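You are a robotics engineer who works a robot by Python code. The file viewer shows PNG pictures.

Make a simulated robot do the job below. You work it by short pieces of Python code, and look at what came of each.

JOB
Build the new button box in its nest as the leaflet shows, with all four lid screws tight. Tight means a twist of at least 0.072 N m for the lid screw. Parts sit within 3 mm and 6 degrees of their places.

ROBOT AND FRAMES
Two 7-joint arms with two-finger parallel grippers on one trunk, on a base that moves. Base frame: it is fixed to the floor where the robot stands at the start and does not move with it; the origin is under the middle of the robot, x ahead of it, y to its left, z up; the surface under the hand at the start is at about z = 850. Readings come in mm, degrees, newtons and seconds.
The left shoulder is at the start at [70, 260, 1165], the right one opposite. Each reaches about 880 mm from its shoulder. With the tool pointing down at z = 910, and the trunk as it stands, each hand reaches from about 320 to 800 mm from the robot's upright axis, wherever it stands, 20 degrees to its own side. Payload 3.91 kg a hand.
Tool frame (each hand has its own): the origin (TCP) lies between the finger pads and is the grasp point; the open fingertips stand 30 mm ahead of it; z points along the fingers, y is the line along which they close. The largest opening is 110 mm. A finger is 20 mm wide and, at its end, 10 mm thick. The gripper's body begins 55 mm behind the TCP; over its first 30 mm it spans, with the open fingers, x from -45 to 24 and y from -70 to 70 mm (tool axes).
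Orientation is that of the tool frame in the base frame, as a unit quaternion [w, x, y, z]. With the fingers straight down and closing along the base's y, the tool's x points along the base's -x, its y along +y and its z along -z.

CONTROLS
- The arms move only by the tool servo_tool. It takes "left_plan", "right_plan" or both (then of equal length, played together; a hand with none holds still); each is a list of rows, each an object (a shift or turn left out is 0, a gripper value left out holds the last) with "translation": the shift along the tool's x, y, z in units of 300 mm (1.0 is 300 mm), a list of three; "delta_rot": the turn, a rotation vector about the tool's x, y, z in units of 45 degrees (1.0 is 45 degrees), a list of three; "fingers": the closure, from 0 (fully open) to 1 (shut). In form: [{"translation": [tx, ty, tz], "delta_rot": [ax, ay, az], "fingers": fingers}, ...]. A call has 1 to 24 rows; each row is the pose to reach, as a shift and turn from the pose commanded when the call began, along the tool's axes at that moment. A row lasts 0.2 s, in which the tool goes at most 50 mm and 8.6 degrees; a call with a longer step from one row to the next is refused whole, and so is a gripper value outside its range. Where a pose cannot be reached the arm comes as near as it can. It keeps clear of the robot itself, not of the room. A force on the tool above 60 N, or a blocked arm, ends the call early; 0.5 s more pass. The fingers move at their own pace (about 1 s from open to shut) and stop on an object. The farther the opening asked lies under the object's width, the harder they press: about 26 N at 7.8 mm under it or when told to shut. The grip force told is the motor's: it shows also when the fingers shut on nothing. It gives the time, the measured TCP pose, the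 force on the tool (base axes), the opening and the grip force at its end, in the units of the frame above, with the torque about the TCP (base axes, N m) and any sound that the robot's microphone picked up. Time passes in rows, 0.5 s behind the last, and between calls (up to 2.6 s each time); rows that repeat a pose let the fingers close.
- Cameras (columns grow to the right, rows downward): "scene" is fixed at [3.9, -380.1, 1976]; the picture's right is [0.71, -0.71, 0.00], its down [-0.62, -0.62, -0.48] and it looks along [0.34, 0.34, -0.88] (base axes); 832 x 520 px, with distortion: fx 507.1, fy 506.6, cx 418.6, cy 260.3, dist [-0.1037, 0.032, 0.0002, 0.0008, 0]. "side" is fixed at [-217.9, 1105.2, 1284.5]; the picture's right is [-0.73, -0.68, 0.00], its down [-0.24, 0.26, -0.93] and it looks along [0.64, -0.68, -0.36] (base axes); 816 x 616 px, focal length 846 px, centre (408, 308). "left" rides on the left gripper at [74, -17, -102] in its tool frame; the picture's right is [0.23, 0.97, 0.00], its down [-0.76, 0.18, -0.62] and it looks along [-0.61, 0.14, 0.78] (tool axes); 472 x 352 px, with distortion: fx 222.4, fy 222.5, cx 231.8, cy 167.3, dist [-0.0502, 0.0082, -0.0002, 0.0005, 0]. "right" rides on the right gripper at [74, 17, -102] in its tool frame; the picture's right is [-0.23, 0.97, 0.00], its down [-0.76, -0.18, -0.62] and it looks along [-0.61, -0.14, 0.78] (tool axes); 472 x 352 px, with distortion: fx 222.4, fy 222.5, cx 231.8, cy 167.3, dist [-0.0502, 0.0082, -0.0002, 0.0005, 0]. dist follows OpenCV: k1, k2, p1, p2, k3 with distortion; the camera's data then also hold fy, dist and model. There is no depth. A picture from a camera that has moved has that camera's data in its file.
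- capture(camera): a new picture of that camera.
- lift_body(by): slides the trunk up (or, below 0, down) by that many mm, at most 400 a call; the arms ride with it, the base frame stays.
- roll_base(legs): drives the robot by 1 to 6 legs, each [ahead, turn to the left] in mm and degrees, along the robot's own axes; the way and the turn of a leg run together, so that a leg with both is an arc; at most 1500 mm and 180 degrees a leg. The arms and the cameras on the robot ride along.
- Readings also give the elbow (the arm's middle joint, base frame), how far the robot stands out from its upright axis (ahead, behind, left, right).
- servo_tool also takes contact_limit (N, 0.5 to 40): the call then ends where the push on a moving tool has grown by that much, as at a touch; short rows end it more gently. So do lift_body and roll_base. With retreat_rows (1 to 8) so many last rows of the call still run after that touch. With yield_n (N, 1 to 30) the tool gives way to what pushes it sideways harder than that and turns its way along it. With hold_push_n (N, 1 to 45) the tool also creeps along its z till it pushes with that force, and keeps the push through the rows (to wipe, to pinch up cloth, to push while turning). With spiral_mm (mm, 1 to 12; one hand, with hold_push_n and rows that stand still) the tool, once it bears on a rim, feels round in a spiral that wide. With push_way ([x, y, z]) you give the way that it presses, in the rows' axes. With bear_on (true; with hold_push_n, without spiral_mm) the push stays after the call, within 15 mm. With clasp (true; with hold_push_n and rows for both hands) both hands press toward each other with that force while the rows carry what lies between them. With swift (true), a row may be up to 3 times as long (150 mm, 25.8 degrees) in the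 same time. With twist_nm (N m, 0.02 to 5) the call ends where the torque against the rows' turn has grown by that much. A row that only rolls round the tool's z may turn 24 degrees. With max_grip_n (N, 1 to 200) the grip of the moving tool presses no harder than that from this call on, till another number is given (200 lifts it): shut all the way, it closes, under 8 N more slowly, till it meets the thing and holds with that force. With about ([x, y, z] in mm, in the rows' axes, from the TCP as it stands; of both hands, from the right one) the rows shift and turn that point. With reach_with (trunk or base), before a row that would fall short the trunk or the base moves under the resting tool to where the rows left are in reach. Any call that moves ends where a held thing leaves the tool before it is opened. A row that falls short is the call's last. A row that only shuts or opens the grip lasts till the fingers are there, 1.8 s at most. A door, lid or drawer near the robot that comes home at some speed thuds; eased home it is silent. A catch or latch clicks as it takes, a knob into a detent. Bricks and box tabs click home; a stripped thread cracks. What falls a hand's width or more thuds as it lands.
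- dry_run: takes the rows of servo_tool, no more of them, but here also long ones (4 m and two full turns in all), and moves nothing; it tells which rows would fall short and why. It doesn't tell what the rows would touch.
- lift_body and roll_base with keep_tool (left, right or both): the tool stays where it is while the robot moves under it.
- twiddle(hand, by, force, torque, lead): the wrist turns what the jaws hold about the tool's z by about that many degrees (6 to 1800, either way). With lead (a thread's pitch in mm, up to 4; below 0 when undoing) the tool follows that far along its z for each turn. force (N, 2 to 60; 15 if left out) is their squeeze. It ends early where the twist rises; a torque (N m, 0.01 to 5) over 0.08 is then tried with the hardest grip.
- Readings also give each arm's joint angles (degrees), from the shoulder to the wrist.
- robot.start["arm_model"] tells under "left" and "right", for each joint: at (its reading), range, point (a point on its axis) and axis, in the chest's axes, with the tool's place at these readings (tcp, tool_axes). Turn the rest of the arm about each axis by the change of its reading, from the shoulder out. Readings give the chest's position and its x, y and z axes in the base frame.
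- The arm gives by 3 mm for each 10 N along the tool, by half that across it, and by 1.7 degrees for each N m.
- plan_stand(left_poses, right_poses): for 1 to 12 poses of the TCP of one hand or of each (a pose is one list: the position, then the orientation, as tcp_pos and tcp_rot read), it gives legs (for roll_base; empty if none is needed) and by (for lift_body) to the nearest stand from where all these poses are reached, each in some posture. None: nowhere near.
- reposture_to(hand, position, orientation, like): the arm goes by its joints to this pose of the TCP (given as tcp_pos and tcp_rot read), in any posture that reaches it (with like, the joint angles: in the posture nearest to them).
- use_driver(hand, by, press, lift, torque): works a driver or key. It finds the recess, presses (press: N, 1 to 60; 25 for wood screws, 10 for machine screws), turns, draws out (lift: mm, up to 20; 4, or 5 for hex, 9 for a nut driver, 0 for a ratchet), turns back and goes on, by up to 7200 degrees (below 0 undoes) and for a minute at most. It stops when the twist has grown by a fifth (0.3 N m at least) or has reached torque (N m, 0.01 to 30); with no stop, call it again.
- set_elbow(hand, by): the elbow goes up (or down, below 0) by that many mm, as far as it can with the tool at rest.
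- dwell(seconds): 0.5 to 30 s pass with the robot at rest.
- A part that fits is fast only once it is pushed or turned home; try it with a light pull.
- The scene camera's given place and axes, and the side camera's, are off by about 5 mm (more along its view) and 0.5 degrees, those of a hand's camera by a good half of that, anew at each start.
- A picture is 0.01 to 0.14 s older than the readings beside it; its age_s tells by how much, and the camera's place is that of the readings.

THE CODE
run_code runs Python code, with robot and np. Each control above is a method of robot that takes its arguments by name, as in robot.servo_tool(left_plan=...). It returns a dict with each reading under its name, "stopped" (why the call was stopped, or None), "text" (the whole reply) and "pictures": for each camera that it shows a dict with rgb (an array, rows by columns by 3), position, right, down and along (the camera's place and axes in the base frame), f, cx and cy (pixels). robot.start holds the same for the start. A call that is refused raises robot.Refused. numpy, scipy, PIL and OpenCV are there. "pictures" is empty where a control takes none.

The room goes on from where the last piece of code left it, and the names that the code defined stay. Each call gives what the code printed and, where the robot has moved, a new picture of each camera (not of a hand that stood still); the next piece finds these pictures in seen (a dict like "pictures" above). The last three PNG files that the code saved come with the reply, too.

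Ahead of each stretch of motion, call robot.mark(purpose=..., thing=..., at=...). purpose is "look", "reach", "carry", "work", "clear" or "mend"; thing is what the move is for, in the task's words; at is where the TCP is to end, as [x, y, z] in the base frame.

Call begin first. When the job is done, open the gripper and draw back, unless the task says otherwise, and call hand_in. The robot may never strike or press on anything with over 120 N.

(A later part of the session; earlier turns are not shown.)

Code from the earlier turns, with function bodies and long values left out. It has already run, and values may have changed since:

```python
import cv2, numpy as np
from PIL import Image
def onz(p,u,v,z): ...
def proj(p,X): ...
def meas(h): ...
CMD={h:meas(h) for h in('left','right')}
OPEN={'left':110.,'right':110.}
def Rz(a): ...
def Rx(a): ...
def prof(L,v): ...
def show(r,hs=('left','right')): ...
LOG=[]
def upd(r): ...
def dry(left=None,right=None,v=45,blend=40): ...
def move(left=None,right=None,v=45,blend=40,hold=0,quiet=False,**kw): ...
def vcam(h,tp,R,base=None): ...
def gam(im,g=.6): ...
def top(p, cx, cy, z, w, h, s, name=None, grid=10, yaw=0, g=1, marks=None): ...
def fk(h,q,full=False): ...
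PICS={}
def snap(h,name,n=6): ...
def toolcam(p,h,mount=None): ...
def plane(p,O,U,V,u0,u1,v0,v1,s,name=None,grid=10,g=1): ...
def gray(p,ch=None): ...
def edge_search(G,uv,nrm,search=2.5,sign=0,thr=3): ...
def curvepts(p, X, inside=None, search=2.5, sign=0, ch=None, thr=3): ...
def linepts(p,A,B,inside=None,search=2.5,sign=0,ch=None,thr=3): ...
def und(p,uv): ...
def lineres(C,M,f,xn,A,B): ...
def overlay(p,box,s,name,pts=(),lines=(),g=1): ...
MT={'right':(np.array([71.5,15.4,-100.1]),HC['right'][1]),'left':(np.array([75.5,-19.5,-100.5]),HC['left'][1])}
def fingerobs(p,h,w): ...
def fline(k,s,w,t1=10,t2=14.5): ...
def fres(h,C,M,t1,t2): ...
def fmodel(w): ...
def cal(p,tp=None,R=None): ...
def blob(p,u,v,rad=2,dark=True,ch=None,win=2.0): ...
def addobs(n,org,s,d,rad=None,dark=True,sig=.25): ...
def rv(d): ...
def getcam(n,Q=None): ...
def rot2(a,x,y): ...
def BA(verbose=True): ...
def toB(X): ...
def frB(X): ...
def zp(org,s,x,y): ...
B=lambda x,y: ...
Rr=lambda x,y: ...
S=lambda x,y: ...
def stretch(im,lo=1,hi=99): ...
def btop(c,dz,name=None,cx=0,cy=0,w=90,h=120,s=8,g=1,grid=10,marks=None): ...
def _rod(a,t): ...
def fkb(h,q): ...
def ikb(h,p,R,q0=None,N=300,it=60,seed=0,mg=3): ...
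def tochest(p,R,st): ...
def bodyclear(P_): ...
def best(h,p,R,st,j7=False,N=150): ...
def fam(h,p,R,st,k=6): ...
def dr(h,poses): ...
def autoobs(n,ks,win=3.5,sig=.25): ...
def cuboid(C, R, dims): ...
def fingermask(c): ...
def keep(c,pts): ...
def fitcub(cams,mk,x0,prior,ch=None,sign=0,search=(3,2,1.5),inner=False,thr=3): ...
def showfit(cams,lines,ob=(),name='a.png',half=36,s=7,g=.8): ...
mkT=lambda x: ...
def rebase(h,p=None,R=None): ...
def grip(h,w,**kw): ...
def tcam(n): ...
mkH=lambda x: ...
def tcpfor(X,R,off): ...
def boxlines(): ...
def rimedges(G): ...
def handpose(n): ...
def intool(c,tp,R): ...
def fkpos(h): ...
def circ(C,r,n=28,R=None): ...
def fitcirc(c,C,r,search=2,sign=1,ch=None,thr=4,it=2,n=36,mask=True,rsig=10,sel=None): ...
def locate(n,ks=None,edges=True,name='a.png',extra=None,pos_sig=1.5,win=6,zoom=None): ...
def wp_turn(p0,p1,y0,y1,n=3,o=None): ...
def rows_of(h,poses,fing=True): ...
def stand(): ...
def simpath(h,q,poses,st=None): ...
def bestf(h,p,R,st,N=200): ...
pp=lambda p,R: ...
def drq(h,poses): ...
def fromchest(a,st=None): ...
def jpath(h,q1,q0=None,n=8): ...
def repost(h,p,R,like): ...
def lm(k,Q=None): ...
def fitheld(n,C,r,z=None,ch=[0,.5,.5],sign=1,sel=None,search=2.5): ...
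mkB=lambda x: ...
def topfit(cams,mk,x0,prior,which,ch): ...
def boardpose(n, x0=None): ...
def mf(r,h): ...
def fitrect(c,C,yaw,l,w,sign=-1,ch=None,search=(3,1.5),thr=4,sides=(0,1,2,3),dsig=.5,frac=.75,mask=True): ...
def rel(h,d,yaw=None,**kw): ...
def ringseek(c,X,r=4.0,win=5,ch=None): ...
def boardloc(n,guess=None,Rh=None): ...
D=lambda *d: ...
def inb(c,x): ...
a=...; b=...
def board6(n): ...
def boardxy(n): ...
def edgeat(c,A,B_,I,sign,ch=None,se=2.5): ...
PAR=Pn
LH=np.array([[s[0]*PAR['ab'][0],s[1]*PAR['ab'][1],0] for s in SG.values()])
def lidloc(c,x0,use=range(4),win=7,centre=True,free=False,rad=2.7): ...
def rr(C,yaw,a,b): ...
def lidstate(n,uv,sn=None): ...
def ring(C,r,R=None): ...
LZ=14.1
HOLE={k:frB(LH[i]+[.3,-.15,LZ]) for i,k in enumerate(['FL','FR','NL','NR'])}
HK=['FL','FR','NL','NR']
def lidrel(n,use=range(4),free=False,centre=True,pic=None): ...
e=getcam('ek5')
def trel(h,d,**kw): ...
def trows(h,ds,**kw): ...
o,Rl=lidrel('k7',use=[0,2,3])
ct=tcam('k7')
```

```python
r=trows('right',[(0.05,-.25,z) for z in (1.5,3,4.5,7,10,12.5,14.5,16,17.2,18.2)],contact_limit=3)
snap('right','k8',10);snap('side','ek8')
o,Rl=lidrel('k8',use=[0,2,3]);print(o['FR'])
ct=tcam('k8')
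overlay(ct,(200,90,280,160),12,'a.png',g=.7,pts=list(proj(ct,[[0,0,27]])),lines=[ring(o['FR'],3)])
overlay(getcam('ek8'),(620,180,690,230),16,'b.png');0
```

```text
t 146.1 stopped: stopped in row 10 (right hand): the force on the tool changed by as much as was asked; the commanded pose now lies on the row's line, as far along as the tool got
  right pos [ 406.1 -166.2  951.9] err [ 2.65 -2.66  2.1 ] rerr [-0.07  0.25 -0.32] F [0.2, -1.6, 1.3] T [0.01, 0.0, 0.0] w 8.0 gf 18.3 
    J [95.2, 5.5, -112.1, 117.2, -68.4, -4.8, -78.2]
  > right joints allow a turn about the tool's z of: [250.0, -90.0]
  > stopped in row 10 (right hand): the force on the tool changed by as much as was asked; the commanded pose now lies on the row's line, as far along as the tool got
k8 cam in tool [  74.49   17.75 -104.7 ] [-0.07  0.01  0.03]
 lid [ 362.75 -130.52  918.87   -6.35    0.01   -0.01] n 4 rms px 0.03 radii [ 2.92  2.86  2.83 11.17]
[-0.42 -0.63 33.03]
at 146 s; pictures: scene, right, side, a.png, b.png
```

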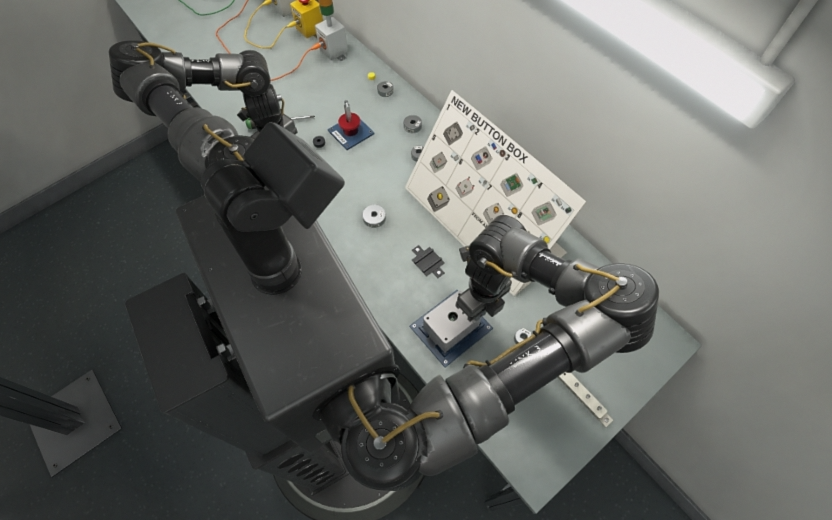

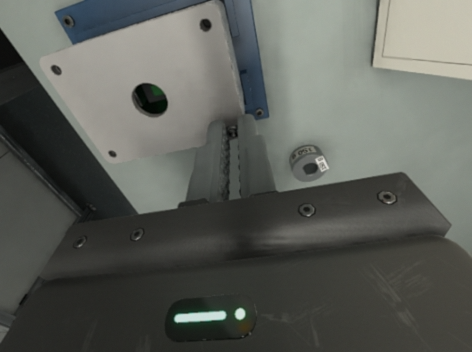

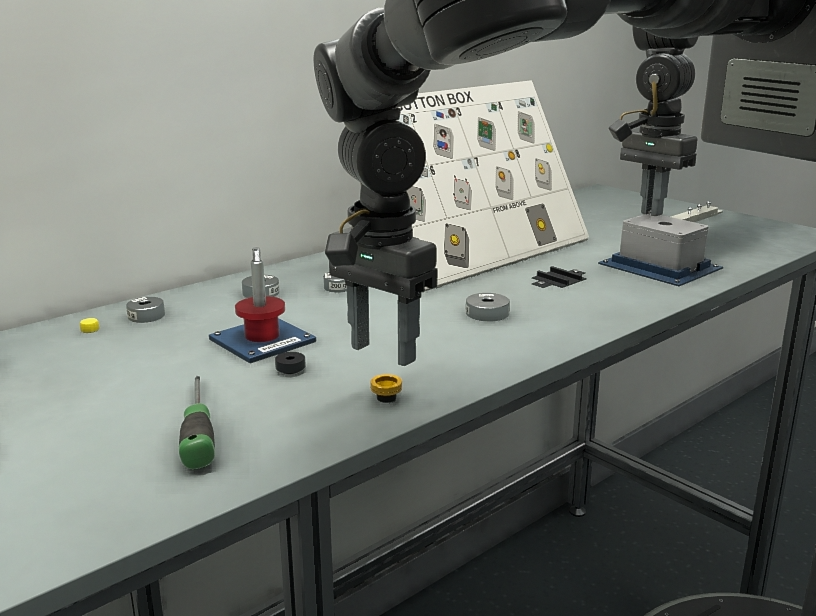

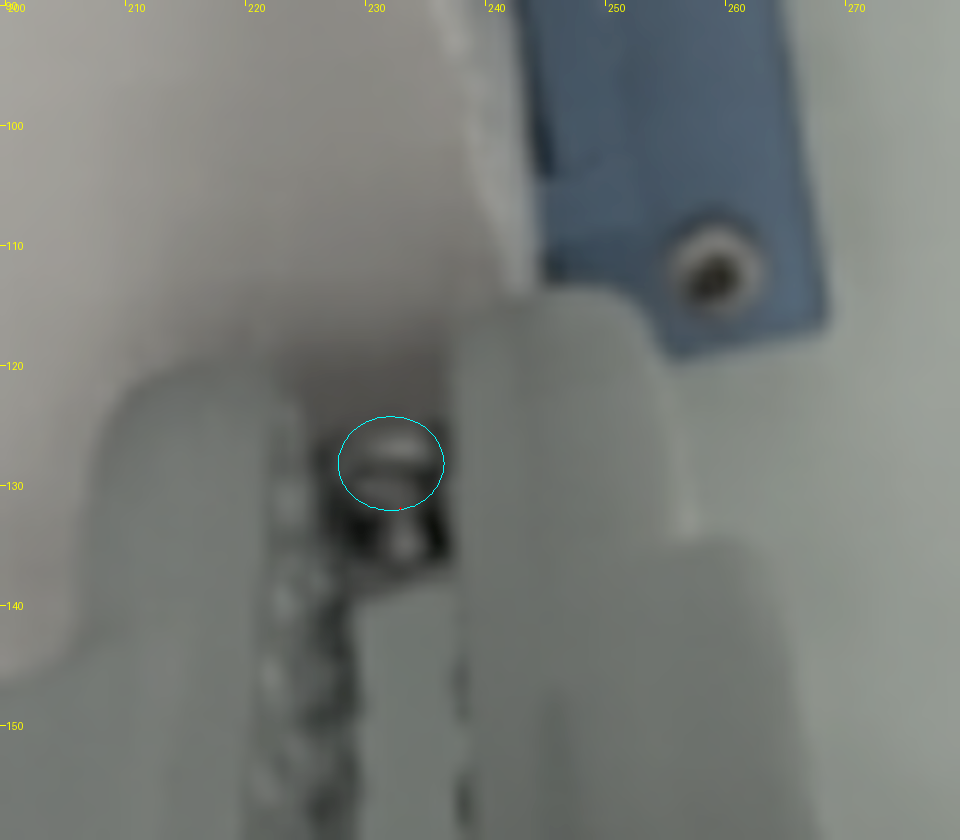

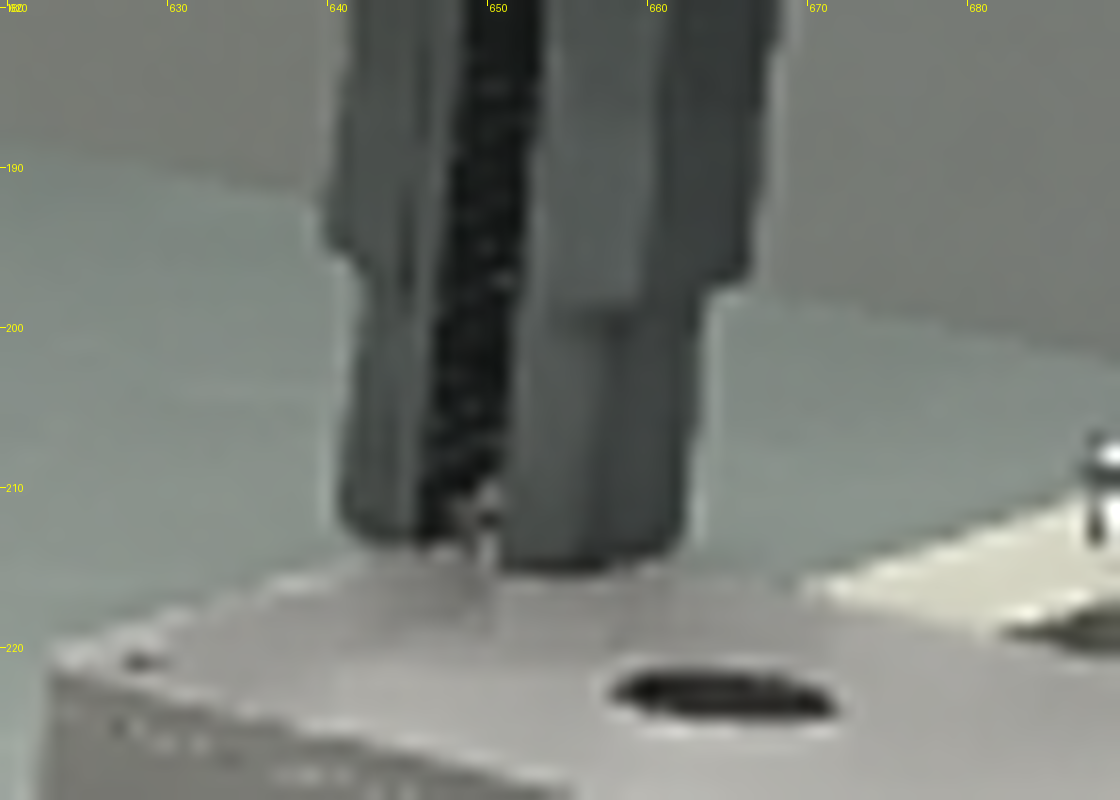

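```python
snap('scene','sk8',10);s=getcam('sk8')
def lidscene(n,ks=range(4)):
    s=getcam(n);return np.array([(toB(onz(s,*blob(s,*proj(s,frB(LH[i]+[0,0,14]))[0],1.2),frB([0,0,14])[2]))-LH[i])[:2] for i in ks])
print(lidscene('sk8',[2,3]),lidscene('sd6',[2,3]))
def lidabs(n,use,ks=('nFL','nFR','nNL','nNR')):
    tp,R=locate(n,ks=list(ks),edges=False,name=None);c=PICS[n]['cal'];x,Rl=lidloc(c,np.r_[frB([.3,-.15,LZ]),PAR['box'][3]],use=use,rad=3.0);print('  lid in box',toB(x[:3]),x[3]-PAR['box'][3])
for n in ('k7','k8'): lidabs(n,[0,2,3],('nFR','nNL'))
a=overlay(getcam('ek8'),(610,200,720,280),8,None);b=overlay(getcam('ek6'),(610,200,720,280),8,None);Image.fromarray(np.vstack([a,b])).save('a.png')
a=overlay(tcam('k8'),(30,0,280,170),4,None,g=.8);b=overlay(tcam('k7'),(30,0,280,170),4,None,g=.8);Image.fromarray(np.vstack([a,b])).save('b.png')
```

```text
[[ 0.36  0.61]
 [-0.45  0.54]] [[0.38 0.21]
 [0.18 0.01]]
k7 corr [-0.88 -4.53 -7.76 -0.    0.02  0.75] res {'nFR': 0.05, 'nNL': 0.05} edges 0 
   true-cmd [ 2.52 -4.62 -7.87] [-0.07  0.27  0.43] true-fk [ 0.22 -2.38  7.09] tcp in box [ 46.98 -35.52  54.43]
Traceback (most recent call last):
  File "code110", line 7, in <module>
    for n in ('k7','k8'): lidabs(n,[0,2,3],('nFR','nNL'))
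                          ~~~~~~^^^^^^^^^^^^^^^^^^^^^^^^^
  File "code110", line 6, in lidabs
    tp,R=locate(n,ks=list(ks),edges=False,name=None);c=PICS[n]['cal'];x,Rl=lidloc(c,np.r_[frB([.3,-.15,LZ]),PAR['box'][3]],use=use,rad=3.0);print('  lid in box',toB(x[:3]),x[3]-PAR['box'][3])
                                                                           ~~~~~~^^^^^^^^^^^^^^^^^^^^^^^^^^^^^^^^^^^^^^^^^^^^^^^^^^^^^^^^^^
  File "code83", line 12, in lidloc
    uv=blob(c,u,v,rad*222/((X-c['position'])@c['along']),win=win);f_=fitcirc(c,onz(c,*uv,X[2]),rad,thr=6,mask=False);ob.append((LH[i],proj(c,f_[0])[0],f_[1]))
                                                                                                                                             ~~^^^
TypeError: 'NoneType' object is not subscriptable
at 146 s; pictures: none, as the robot has not moved
```

```python
PICS['k7'].pop('d',None)
a=overlay(getcam('ek8'),(610,200,720,280),8,None);b=overlay(getcam('ek6'),(610,200,720,280),8,None);Image.fromarray(np.vstack([a,b])).save('a.png')
a=overlay(tcam('k8'),(30,0,280,170),4,None,g=.8);b=overlay(tcam('k7'),(30,0,280,170),4,None,g=.8);Image.fromarray(np.vstack([a,b])).save('b.png')
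a=overlay(getcam('sk8'),(405,295,495,370),8,None,g=.8);b=overlay(getcam('sd6'),(405,295,495,370),8,None,g=.8);Image.fromarray(np.hstack([a,b])).save('c.png')
```

```text
at 146 s; pictures: a.png, b.png, c.png
```

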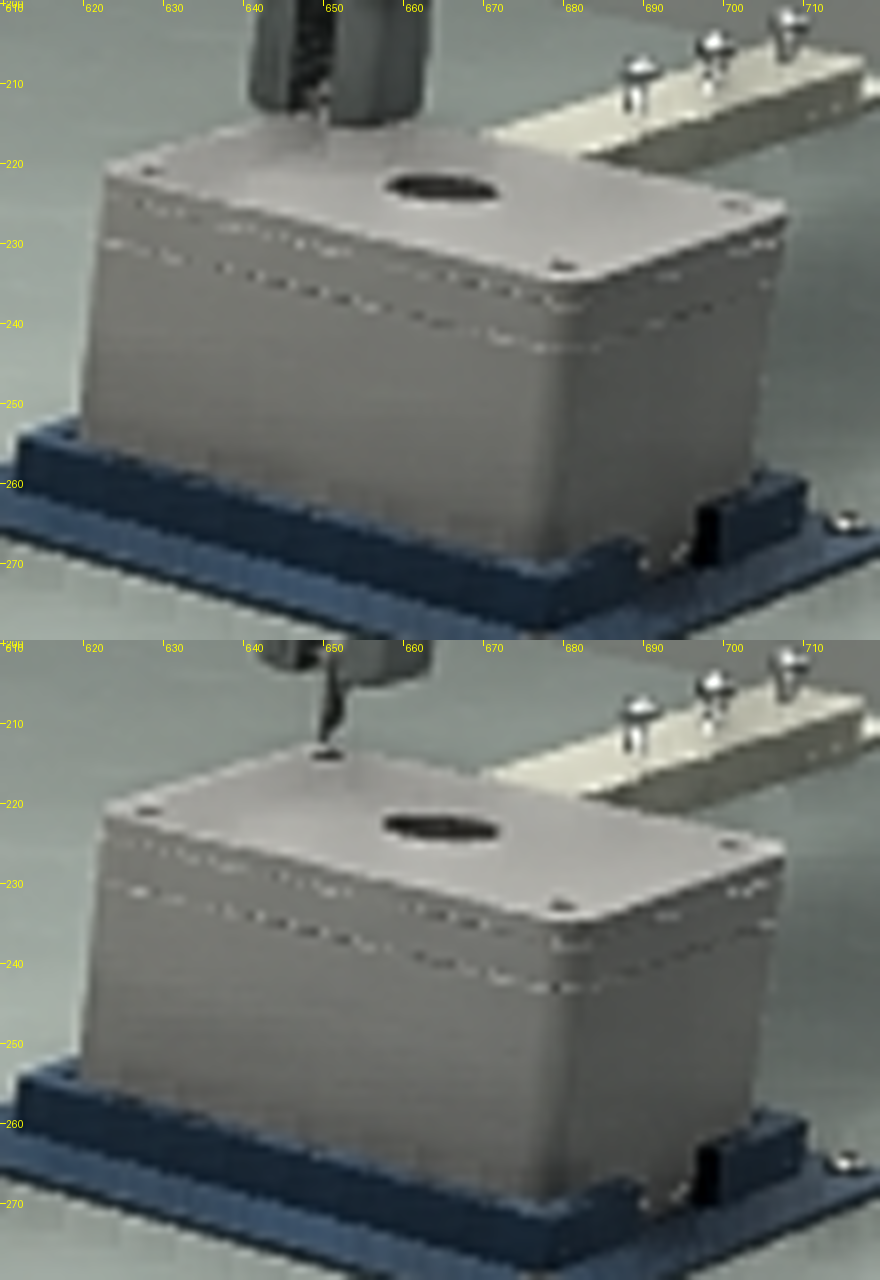

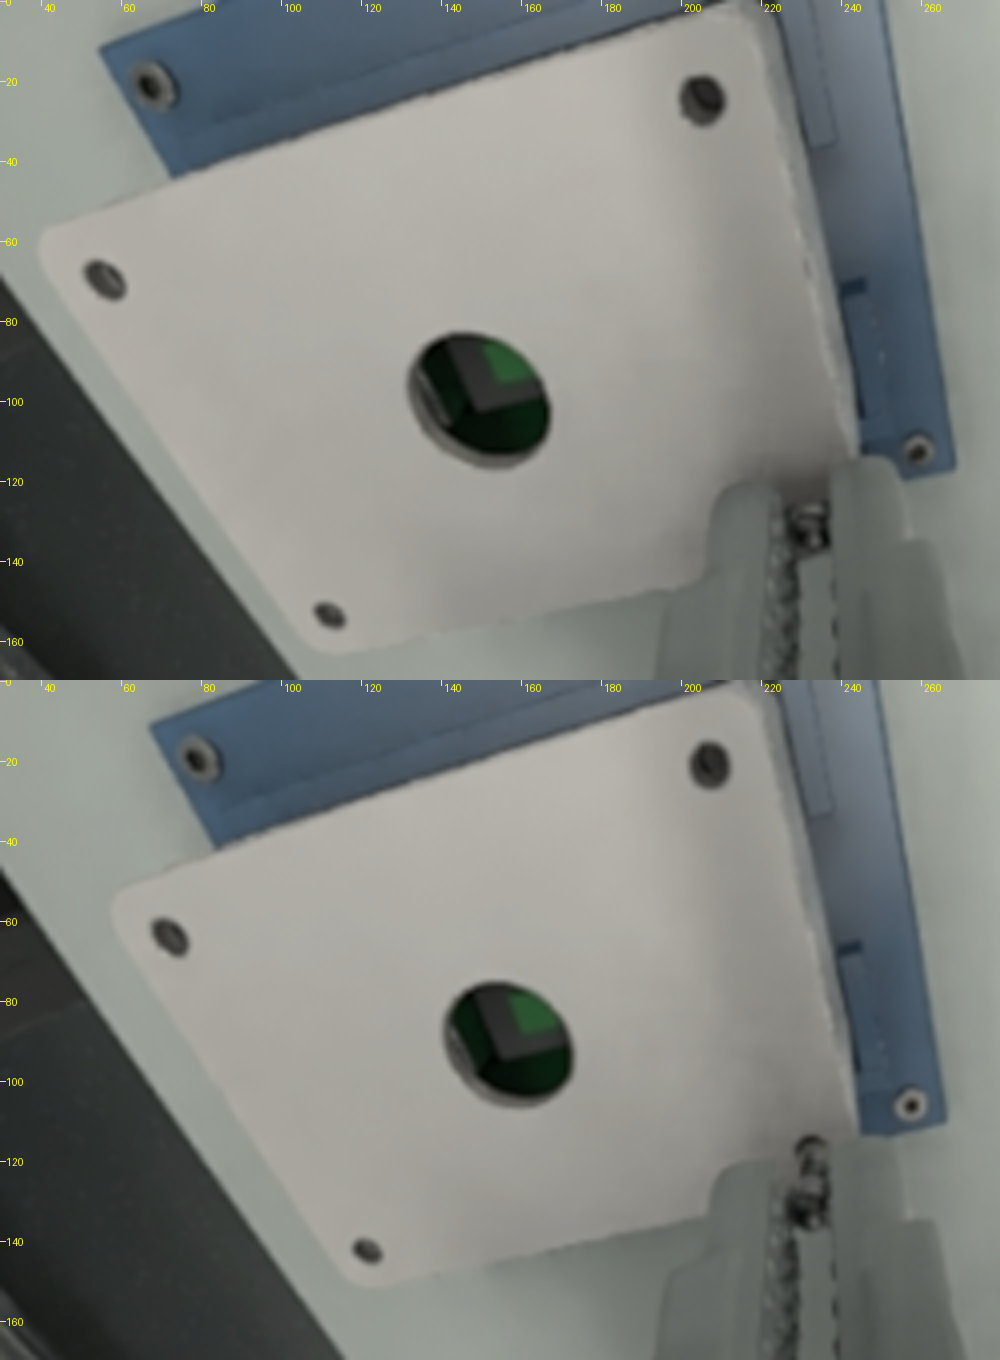

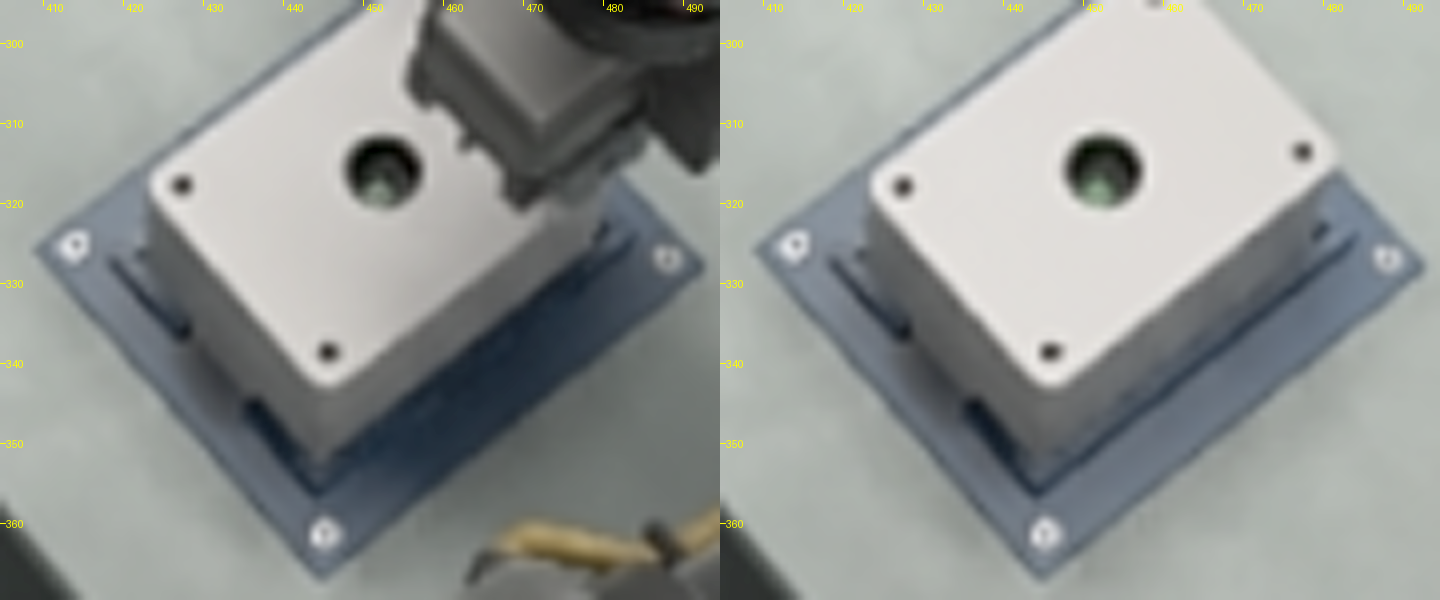

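```python
robot.mark(purpose='work',thing='lid screw',at=meas('right')[0].tolist())
r=trows('right',[(0,0,0,a) for a in (10,30,52,74,96,118,140,162,180)],hold_push_n=3,twist_nm=.12)
snap('right','k9',10);snap('side','ek9')
ct=tcam('k9')
overlay(ct,(200,90,280,160),12,'a.png',g=.7,pts=list(proj(ct,[[0,0,27]])))
overlay(getcam('ek9'),(620,180,690,230),16,'b.png')
o,Rl=lidrel('k9',use=[0,2,3],pic='c.png');print(o['FR'])
```

```text
t 148.3 stopped: None
  right pos [ 406.2 -162.7  951.7] err [ 0.1  3.5 -0.2] rerr [ 0.4  -0.1   0.25] F [1.0, 2.8, 1.9] T [0.07, 0.0, -0.04] w 8.0 gf 18.4 
    J [86.7, 8.0, -100.6, 116.4, -81.2, -7.9, 99.9]
  > right joints allow a turn about the tool's z of: [70.0, -270.0]
k9 cam in tool [  74.01   16.92 -103.66] [0.15 0.02 0.06]
 lid [ 363.79 -127.43  920.01   -6.61    0.08    0.03] n 3 rms px 0.09 radii [ 2.6   2.81 11.09]
[ 1.17 -0.16 31.75]
at 148 s; pictures: scene, right, side, a.png, b.png, c.png
```

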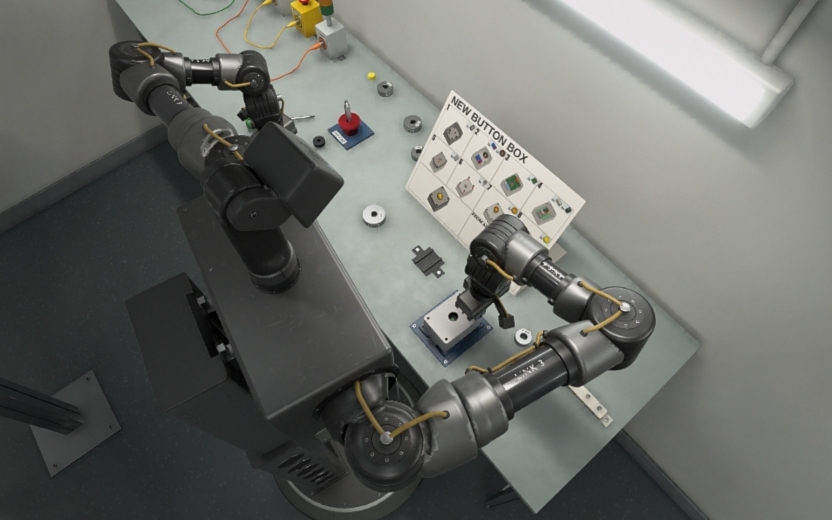

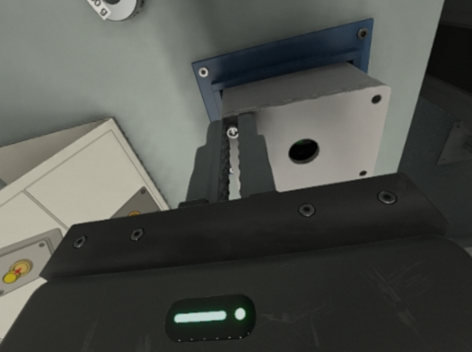

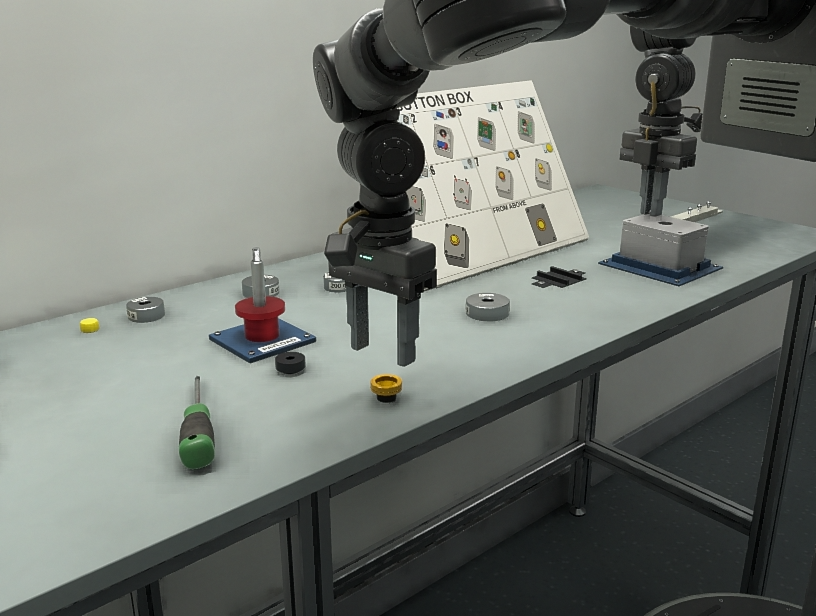

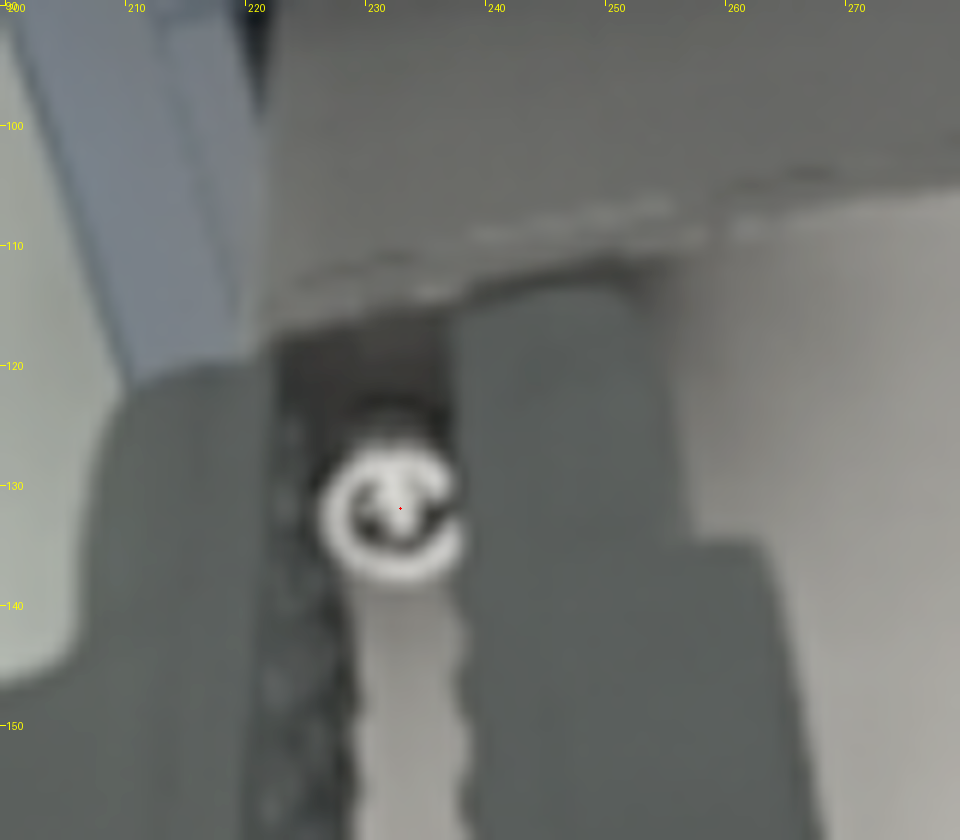

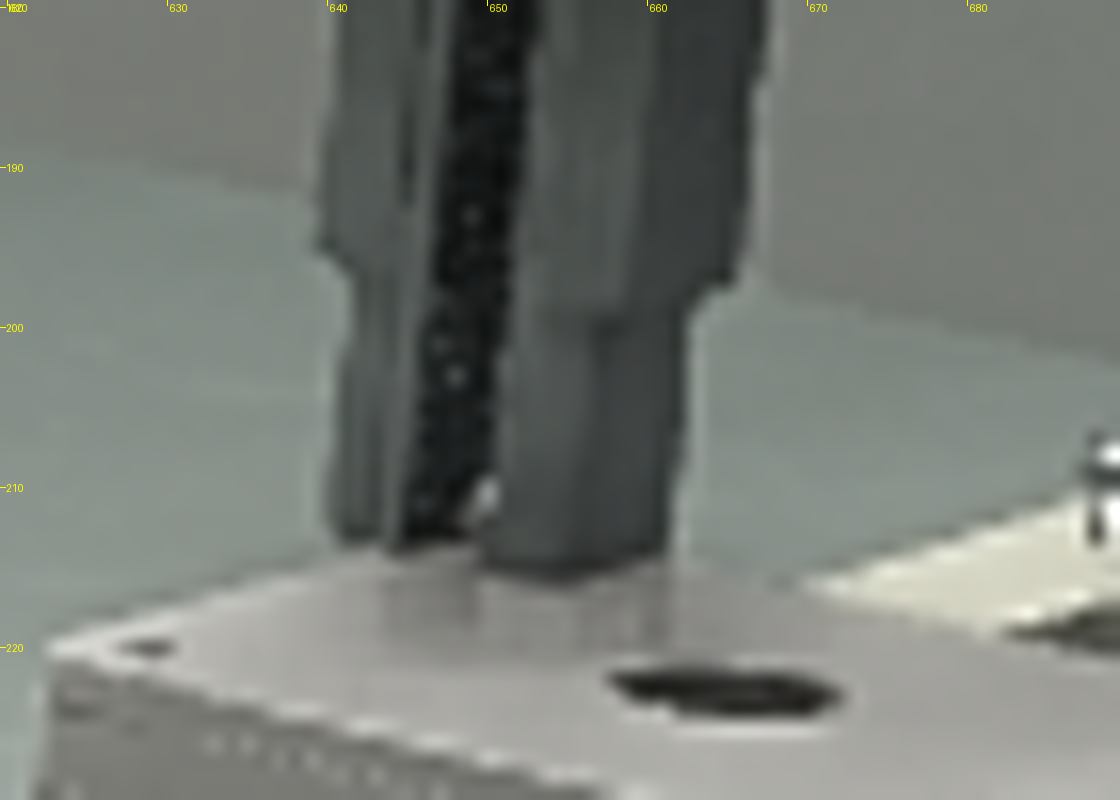

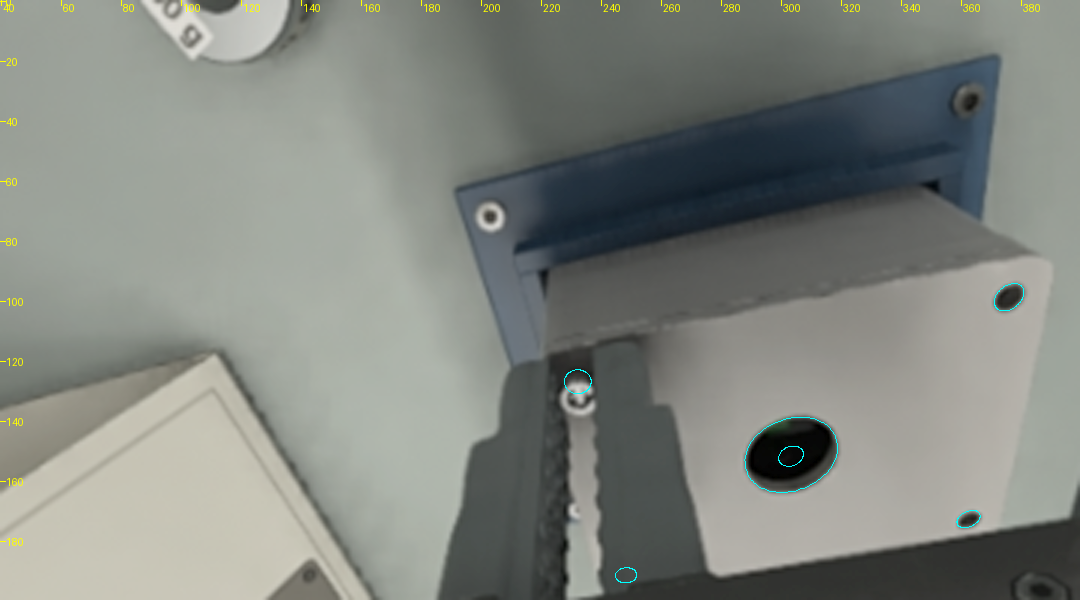

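```python
a=overlay(getcam('ek9'),(610,200,720,280),8,None);b=overlay(getcam('ek8'),(610,200,720,280),8,None);Image.fromarray(np.vstack([a,b])).save('a.png')
snap('scene','sk9',10);print(lidscene('sk9',[2,3]))
a=overlay(getcam('sk9'),(405,295,495,370),8,None,g=.8);b=overlay(getcam('sk8'),(405,295,495,370),8,None,g=.8);Image.fromarray(np.hstack([a,b])).save('c.png')
print(fkpos('right'));print(LOG[-1]['text'])
```

```text
[[ 1.    0.08]
 [-0.22 -0.03]]
[ 406.63 -163.49  951.36]
t: 148.3
left_tcp_pos: [371.3, 507.4, 932.6]
left_tcp_rot: [0.005, 0.684, 0.73, 0.001]
left_contact_force: [0.4, 0.5, -0.1]
left_torque: [-0.01, 0.02, 0.03]
left_gripper_width: 55.5
left_finger_force: 0.0
left_joint angles: [84.6, 108.7, -107.7, 123.0, -69.1, -10.7, 30.1]
left_elbow: [175.3, 604.3, 1282.5]
right_tcp_pos: [406.2, -162.7, 951.7]
right_tcp_rot: [0.001, -0.669, 0.744, 0.003]
right_contact_force: [1.0, 2.8, 1.9]
right_torque: [0.07, 0.0, -0.04]
right_gripper_width: 8.0
right_finger_force: 18.4
right_joint angles: [86.7, 8.0, -100.6, 116.4, -81.2, -7.9, 99.9]
right_elbow: [406.6, -398.0, 1255.9]
right joints allow a turn about the tool's z of: [70.0, -270.0]
trunk travel left (down, up): [-795.0, 145.0]
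robot x, y, heading: [42.4, -11.8, -14.3]
stands out: [515.0, 284.0, 694.0, 352.0]
chest position: [42.3, -10.2, 1283.7]
chest axes: [[0.9691, -0.2465, -0.0001], [0.2465, 0.9691, -0.0009], [0.0003, 0.0009, 1.0]]
at 148 s; pictures: a.png, c.png
```

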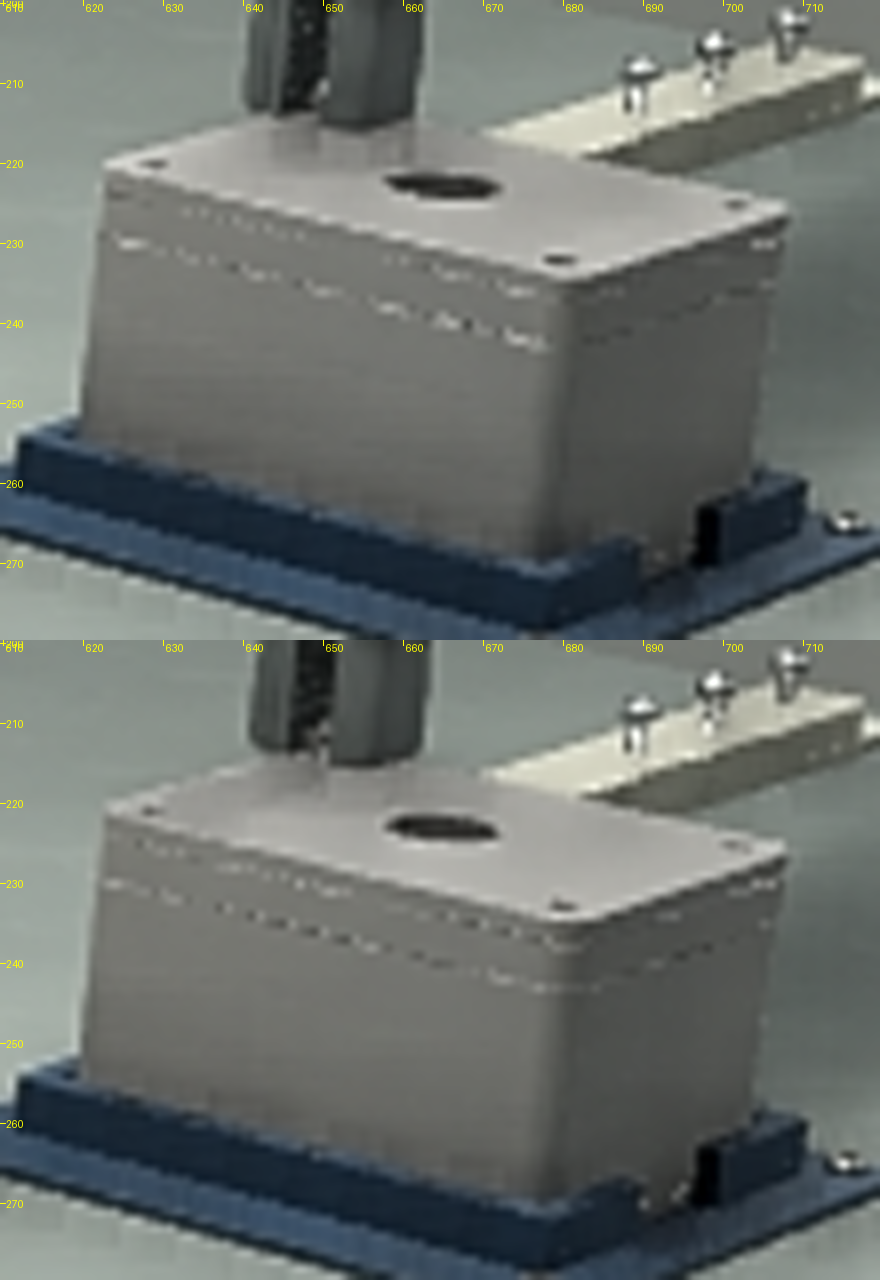

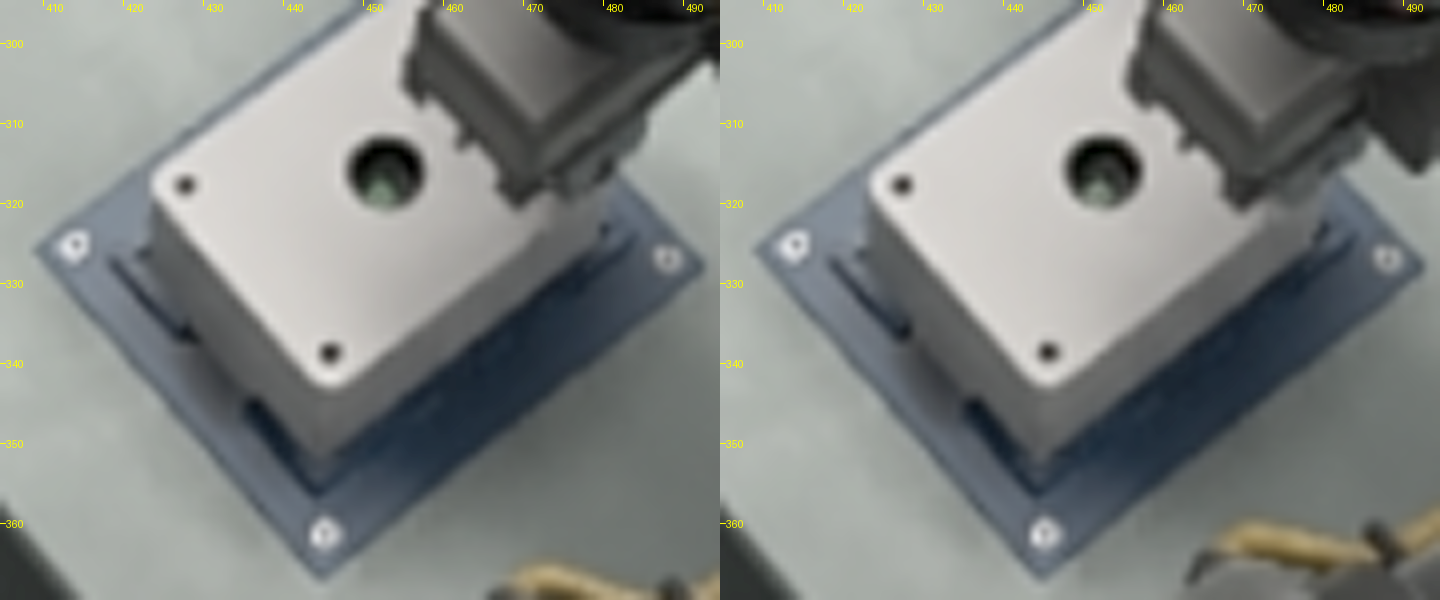

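```python
r=grip('right',16)
snap('right','k10',10);snap('side','ek10');print(fkpos('right'))
o,Rl=lidrel('k10',use=[0,2,3]);print(o['FR'])
ct=tcam('k10')
overlay(ct,(200,90,280,160),12,'a.png',g=.7,pts=list(proj(ct,[[0,0,26]])),lines=[ring(o['FR'],3)])
overlay(getcam('ek10'),(615,190,715,250),12,'b.png');0
```

```text
t 149.1 stopped: None
  right pos [ 405.5 -164.3  951.4] err [-0.7 -1.6 -0.3] rerr [-0.24  0.09 -0.25] F [1.3, 0.7, 2.8] T [-0.03, -0.09, 0.02] w 16.4 gf 0.5 
    J [86.7, 8.0, -100.6, 116.4, -81.4, -7.7, 100.1]
  > left_mean force: [0.19, -0.27, 0.32]
  > right_mean force: [0.91, 1.7, 2.47]
  > right joints allow a turn about the tool's z of: [70.0, -270.0]
k10 cam in tool [  74.61   17.52 -103.91] [ 0.14  0.03 -0.04]
[ 404.88 -163.68  953.66]
 lid [ 364.36 -126.95  919.02   -6.8    -0.     -0.  ] n 2 rms px 0.0 radii [ 2.77 11.14]
[-1.02 -1.13 32.38]
at 149 s; pictures: scene, right, side, a.png, b.png
```

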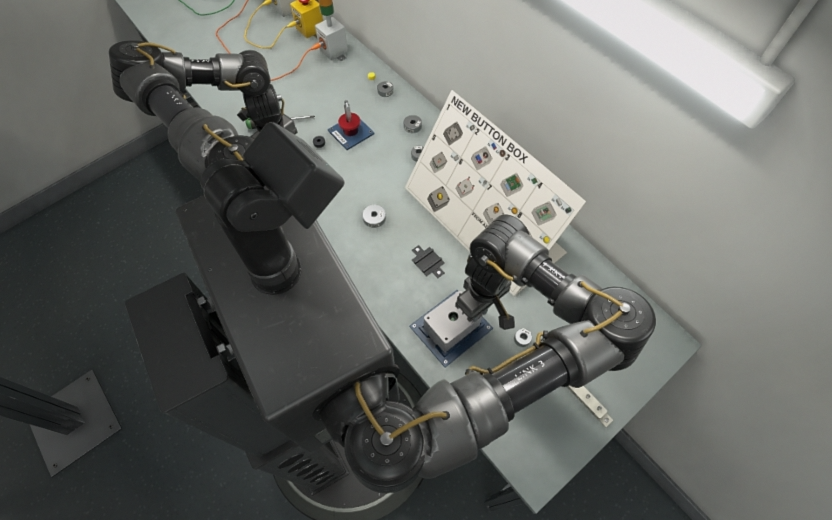

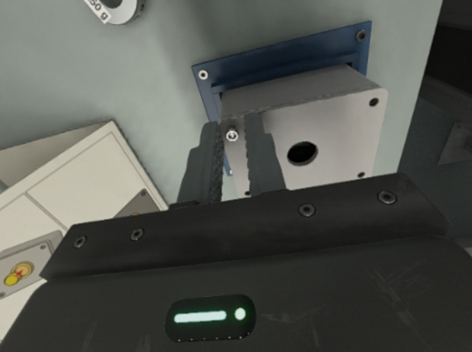

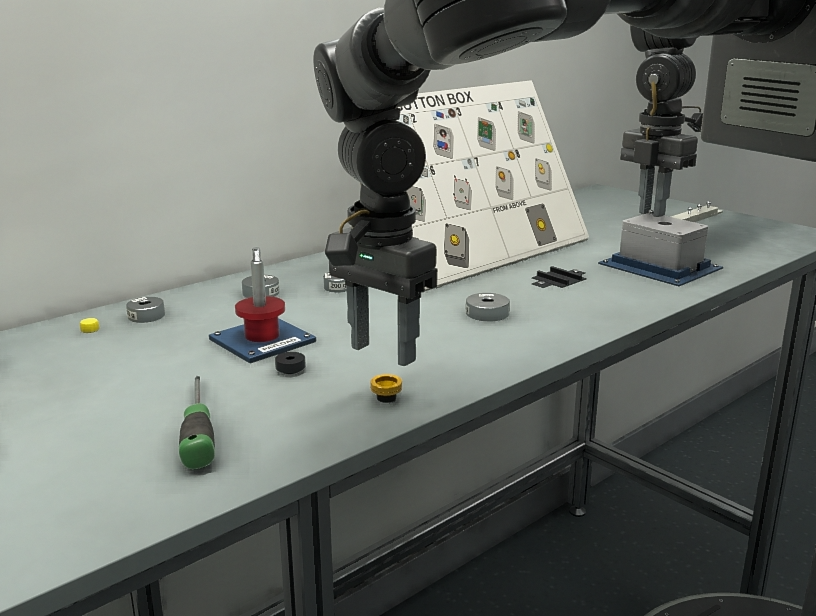

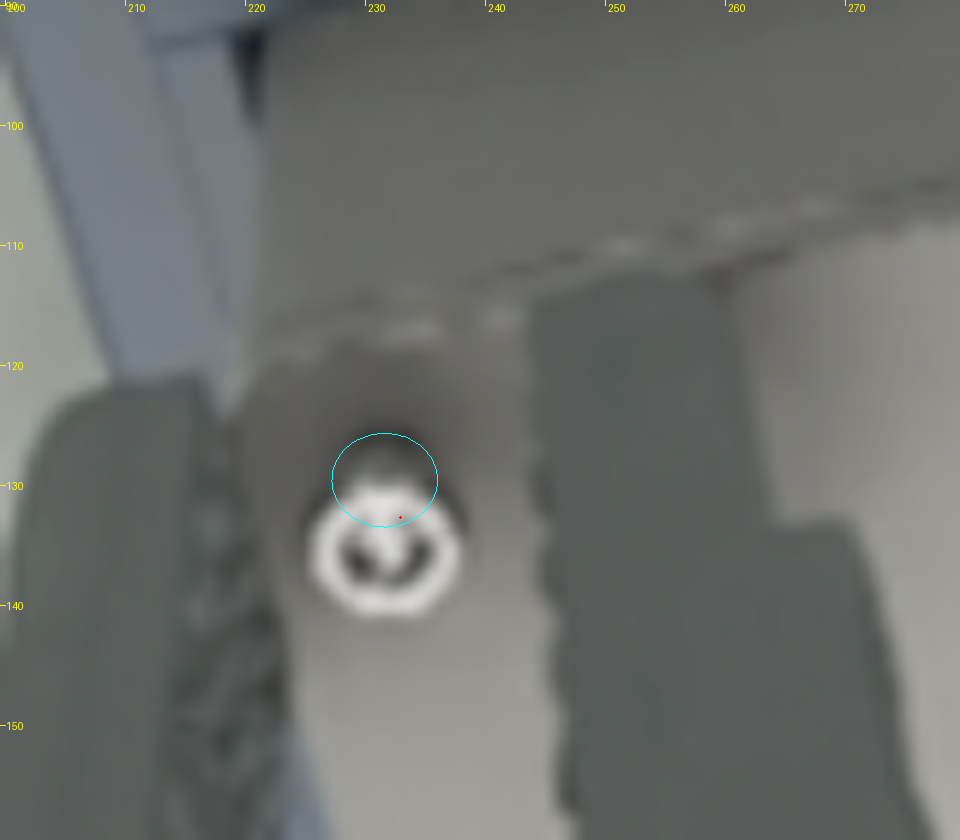

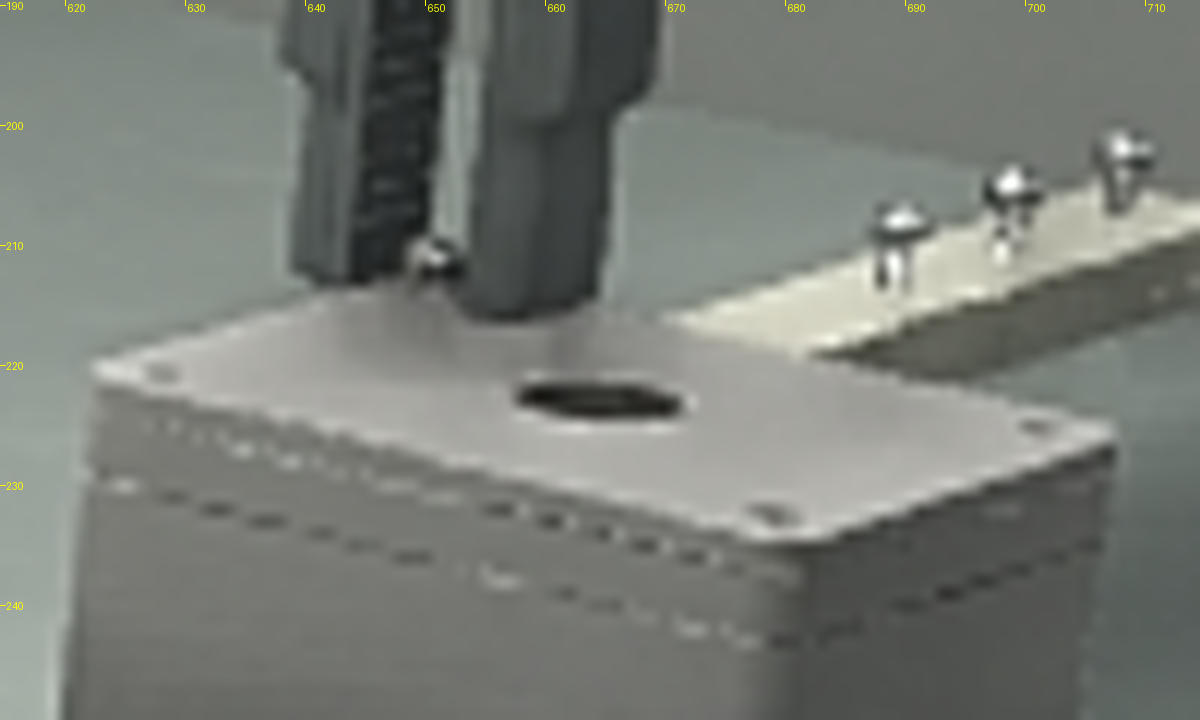

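```python
MT0={k:(v[0].copy(),v[1].copy()) for k,v in MT.items()};print(MT['right'][0],PAR['Mright'])
dM=np.array([1.15,.25,-2.15]);PAR['Mright']=PAR['Mright'].copy();PAR['Mright'][:3]+=dM;MT['right']=(PAR['Mright'][:3].copy(),MT['right'][1])
r=trows('right',[(0,0,-2.8,a) for a in (-6,-29,-52,-75,-98,-121,-144,-166,-180)])
snap('right','k11',10);snap('side','ek11');print(fkpos('right'))
o,Rl=lidrel('k11',use=[0,2,3],free=True);print(o['FR'],Rl.apply([0,0,-100]))
o,Rl=lidrel('k11',use=[0,2,3]);print(o['FR'])
ct=tcam('k11')
overlay(ct,(200,90,280,160),12,'a.png',g=.7,pts=list(proj(ct,[[0,0,26]])),lines=[ring(o['FR'],3),ring(o['FR']-[0,0,6.5],4)])
overlay(getcam('ek11'),(615,190,715,250),12,'b.png');0
```

```text
[  70.99   15.88 -101.51] [  70.99   15.88 -101.51    0.02    0.03    0.07]
t 151.3 stopped: None
  right pos [ 405.4 -164.1  953.2] err [-0.81 -1.38 -1.3 ] rerr [-0.17 -0.15 -0.25] F [-0.1, -0.5, 0.3] T [-0.01, 0.0, -0.01] w 16.2 gf 0.1 
    J [100.3, 3.3, -119.0, 118.1, -59.9, -3.7, -76.8]
  > right joints allow a turn about the tool's z of: [250.0, -100.0]
k11 cam in tool [  73.66   18.31 -103.2 ] [ 0.01  0.01 -0.05]
[ 405.06 -165.07  953.4 ]
 lid [ 363.74 -128.33  920.78   -6.55   -0.03   -0.04] n 4 rms px 0.04 radii [ 3.03  2.86  2.88 11.25]
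[-0.45  0.8  32.37] [ -0.34   0.09 100.  ]
 lid [ 363.73 -128.34  920.74   -6.55   -0.01   -0.  ] n 4 rms px 0.05 radii [ 3.    2.85  2.88 11.19]
[-0.46  0.79 32.45]
at 151 s; pictures: scene, right, side, a.png, b.png
```

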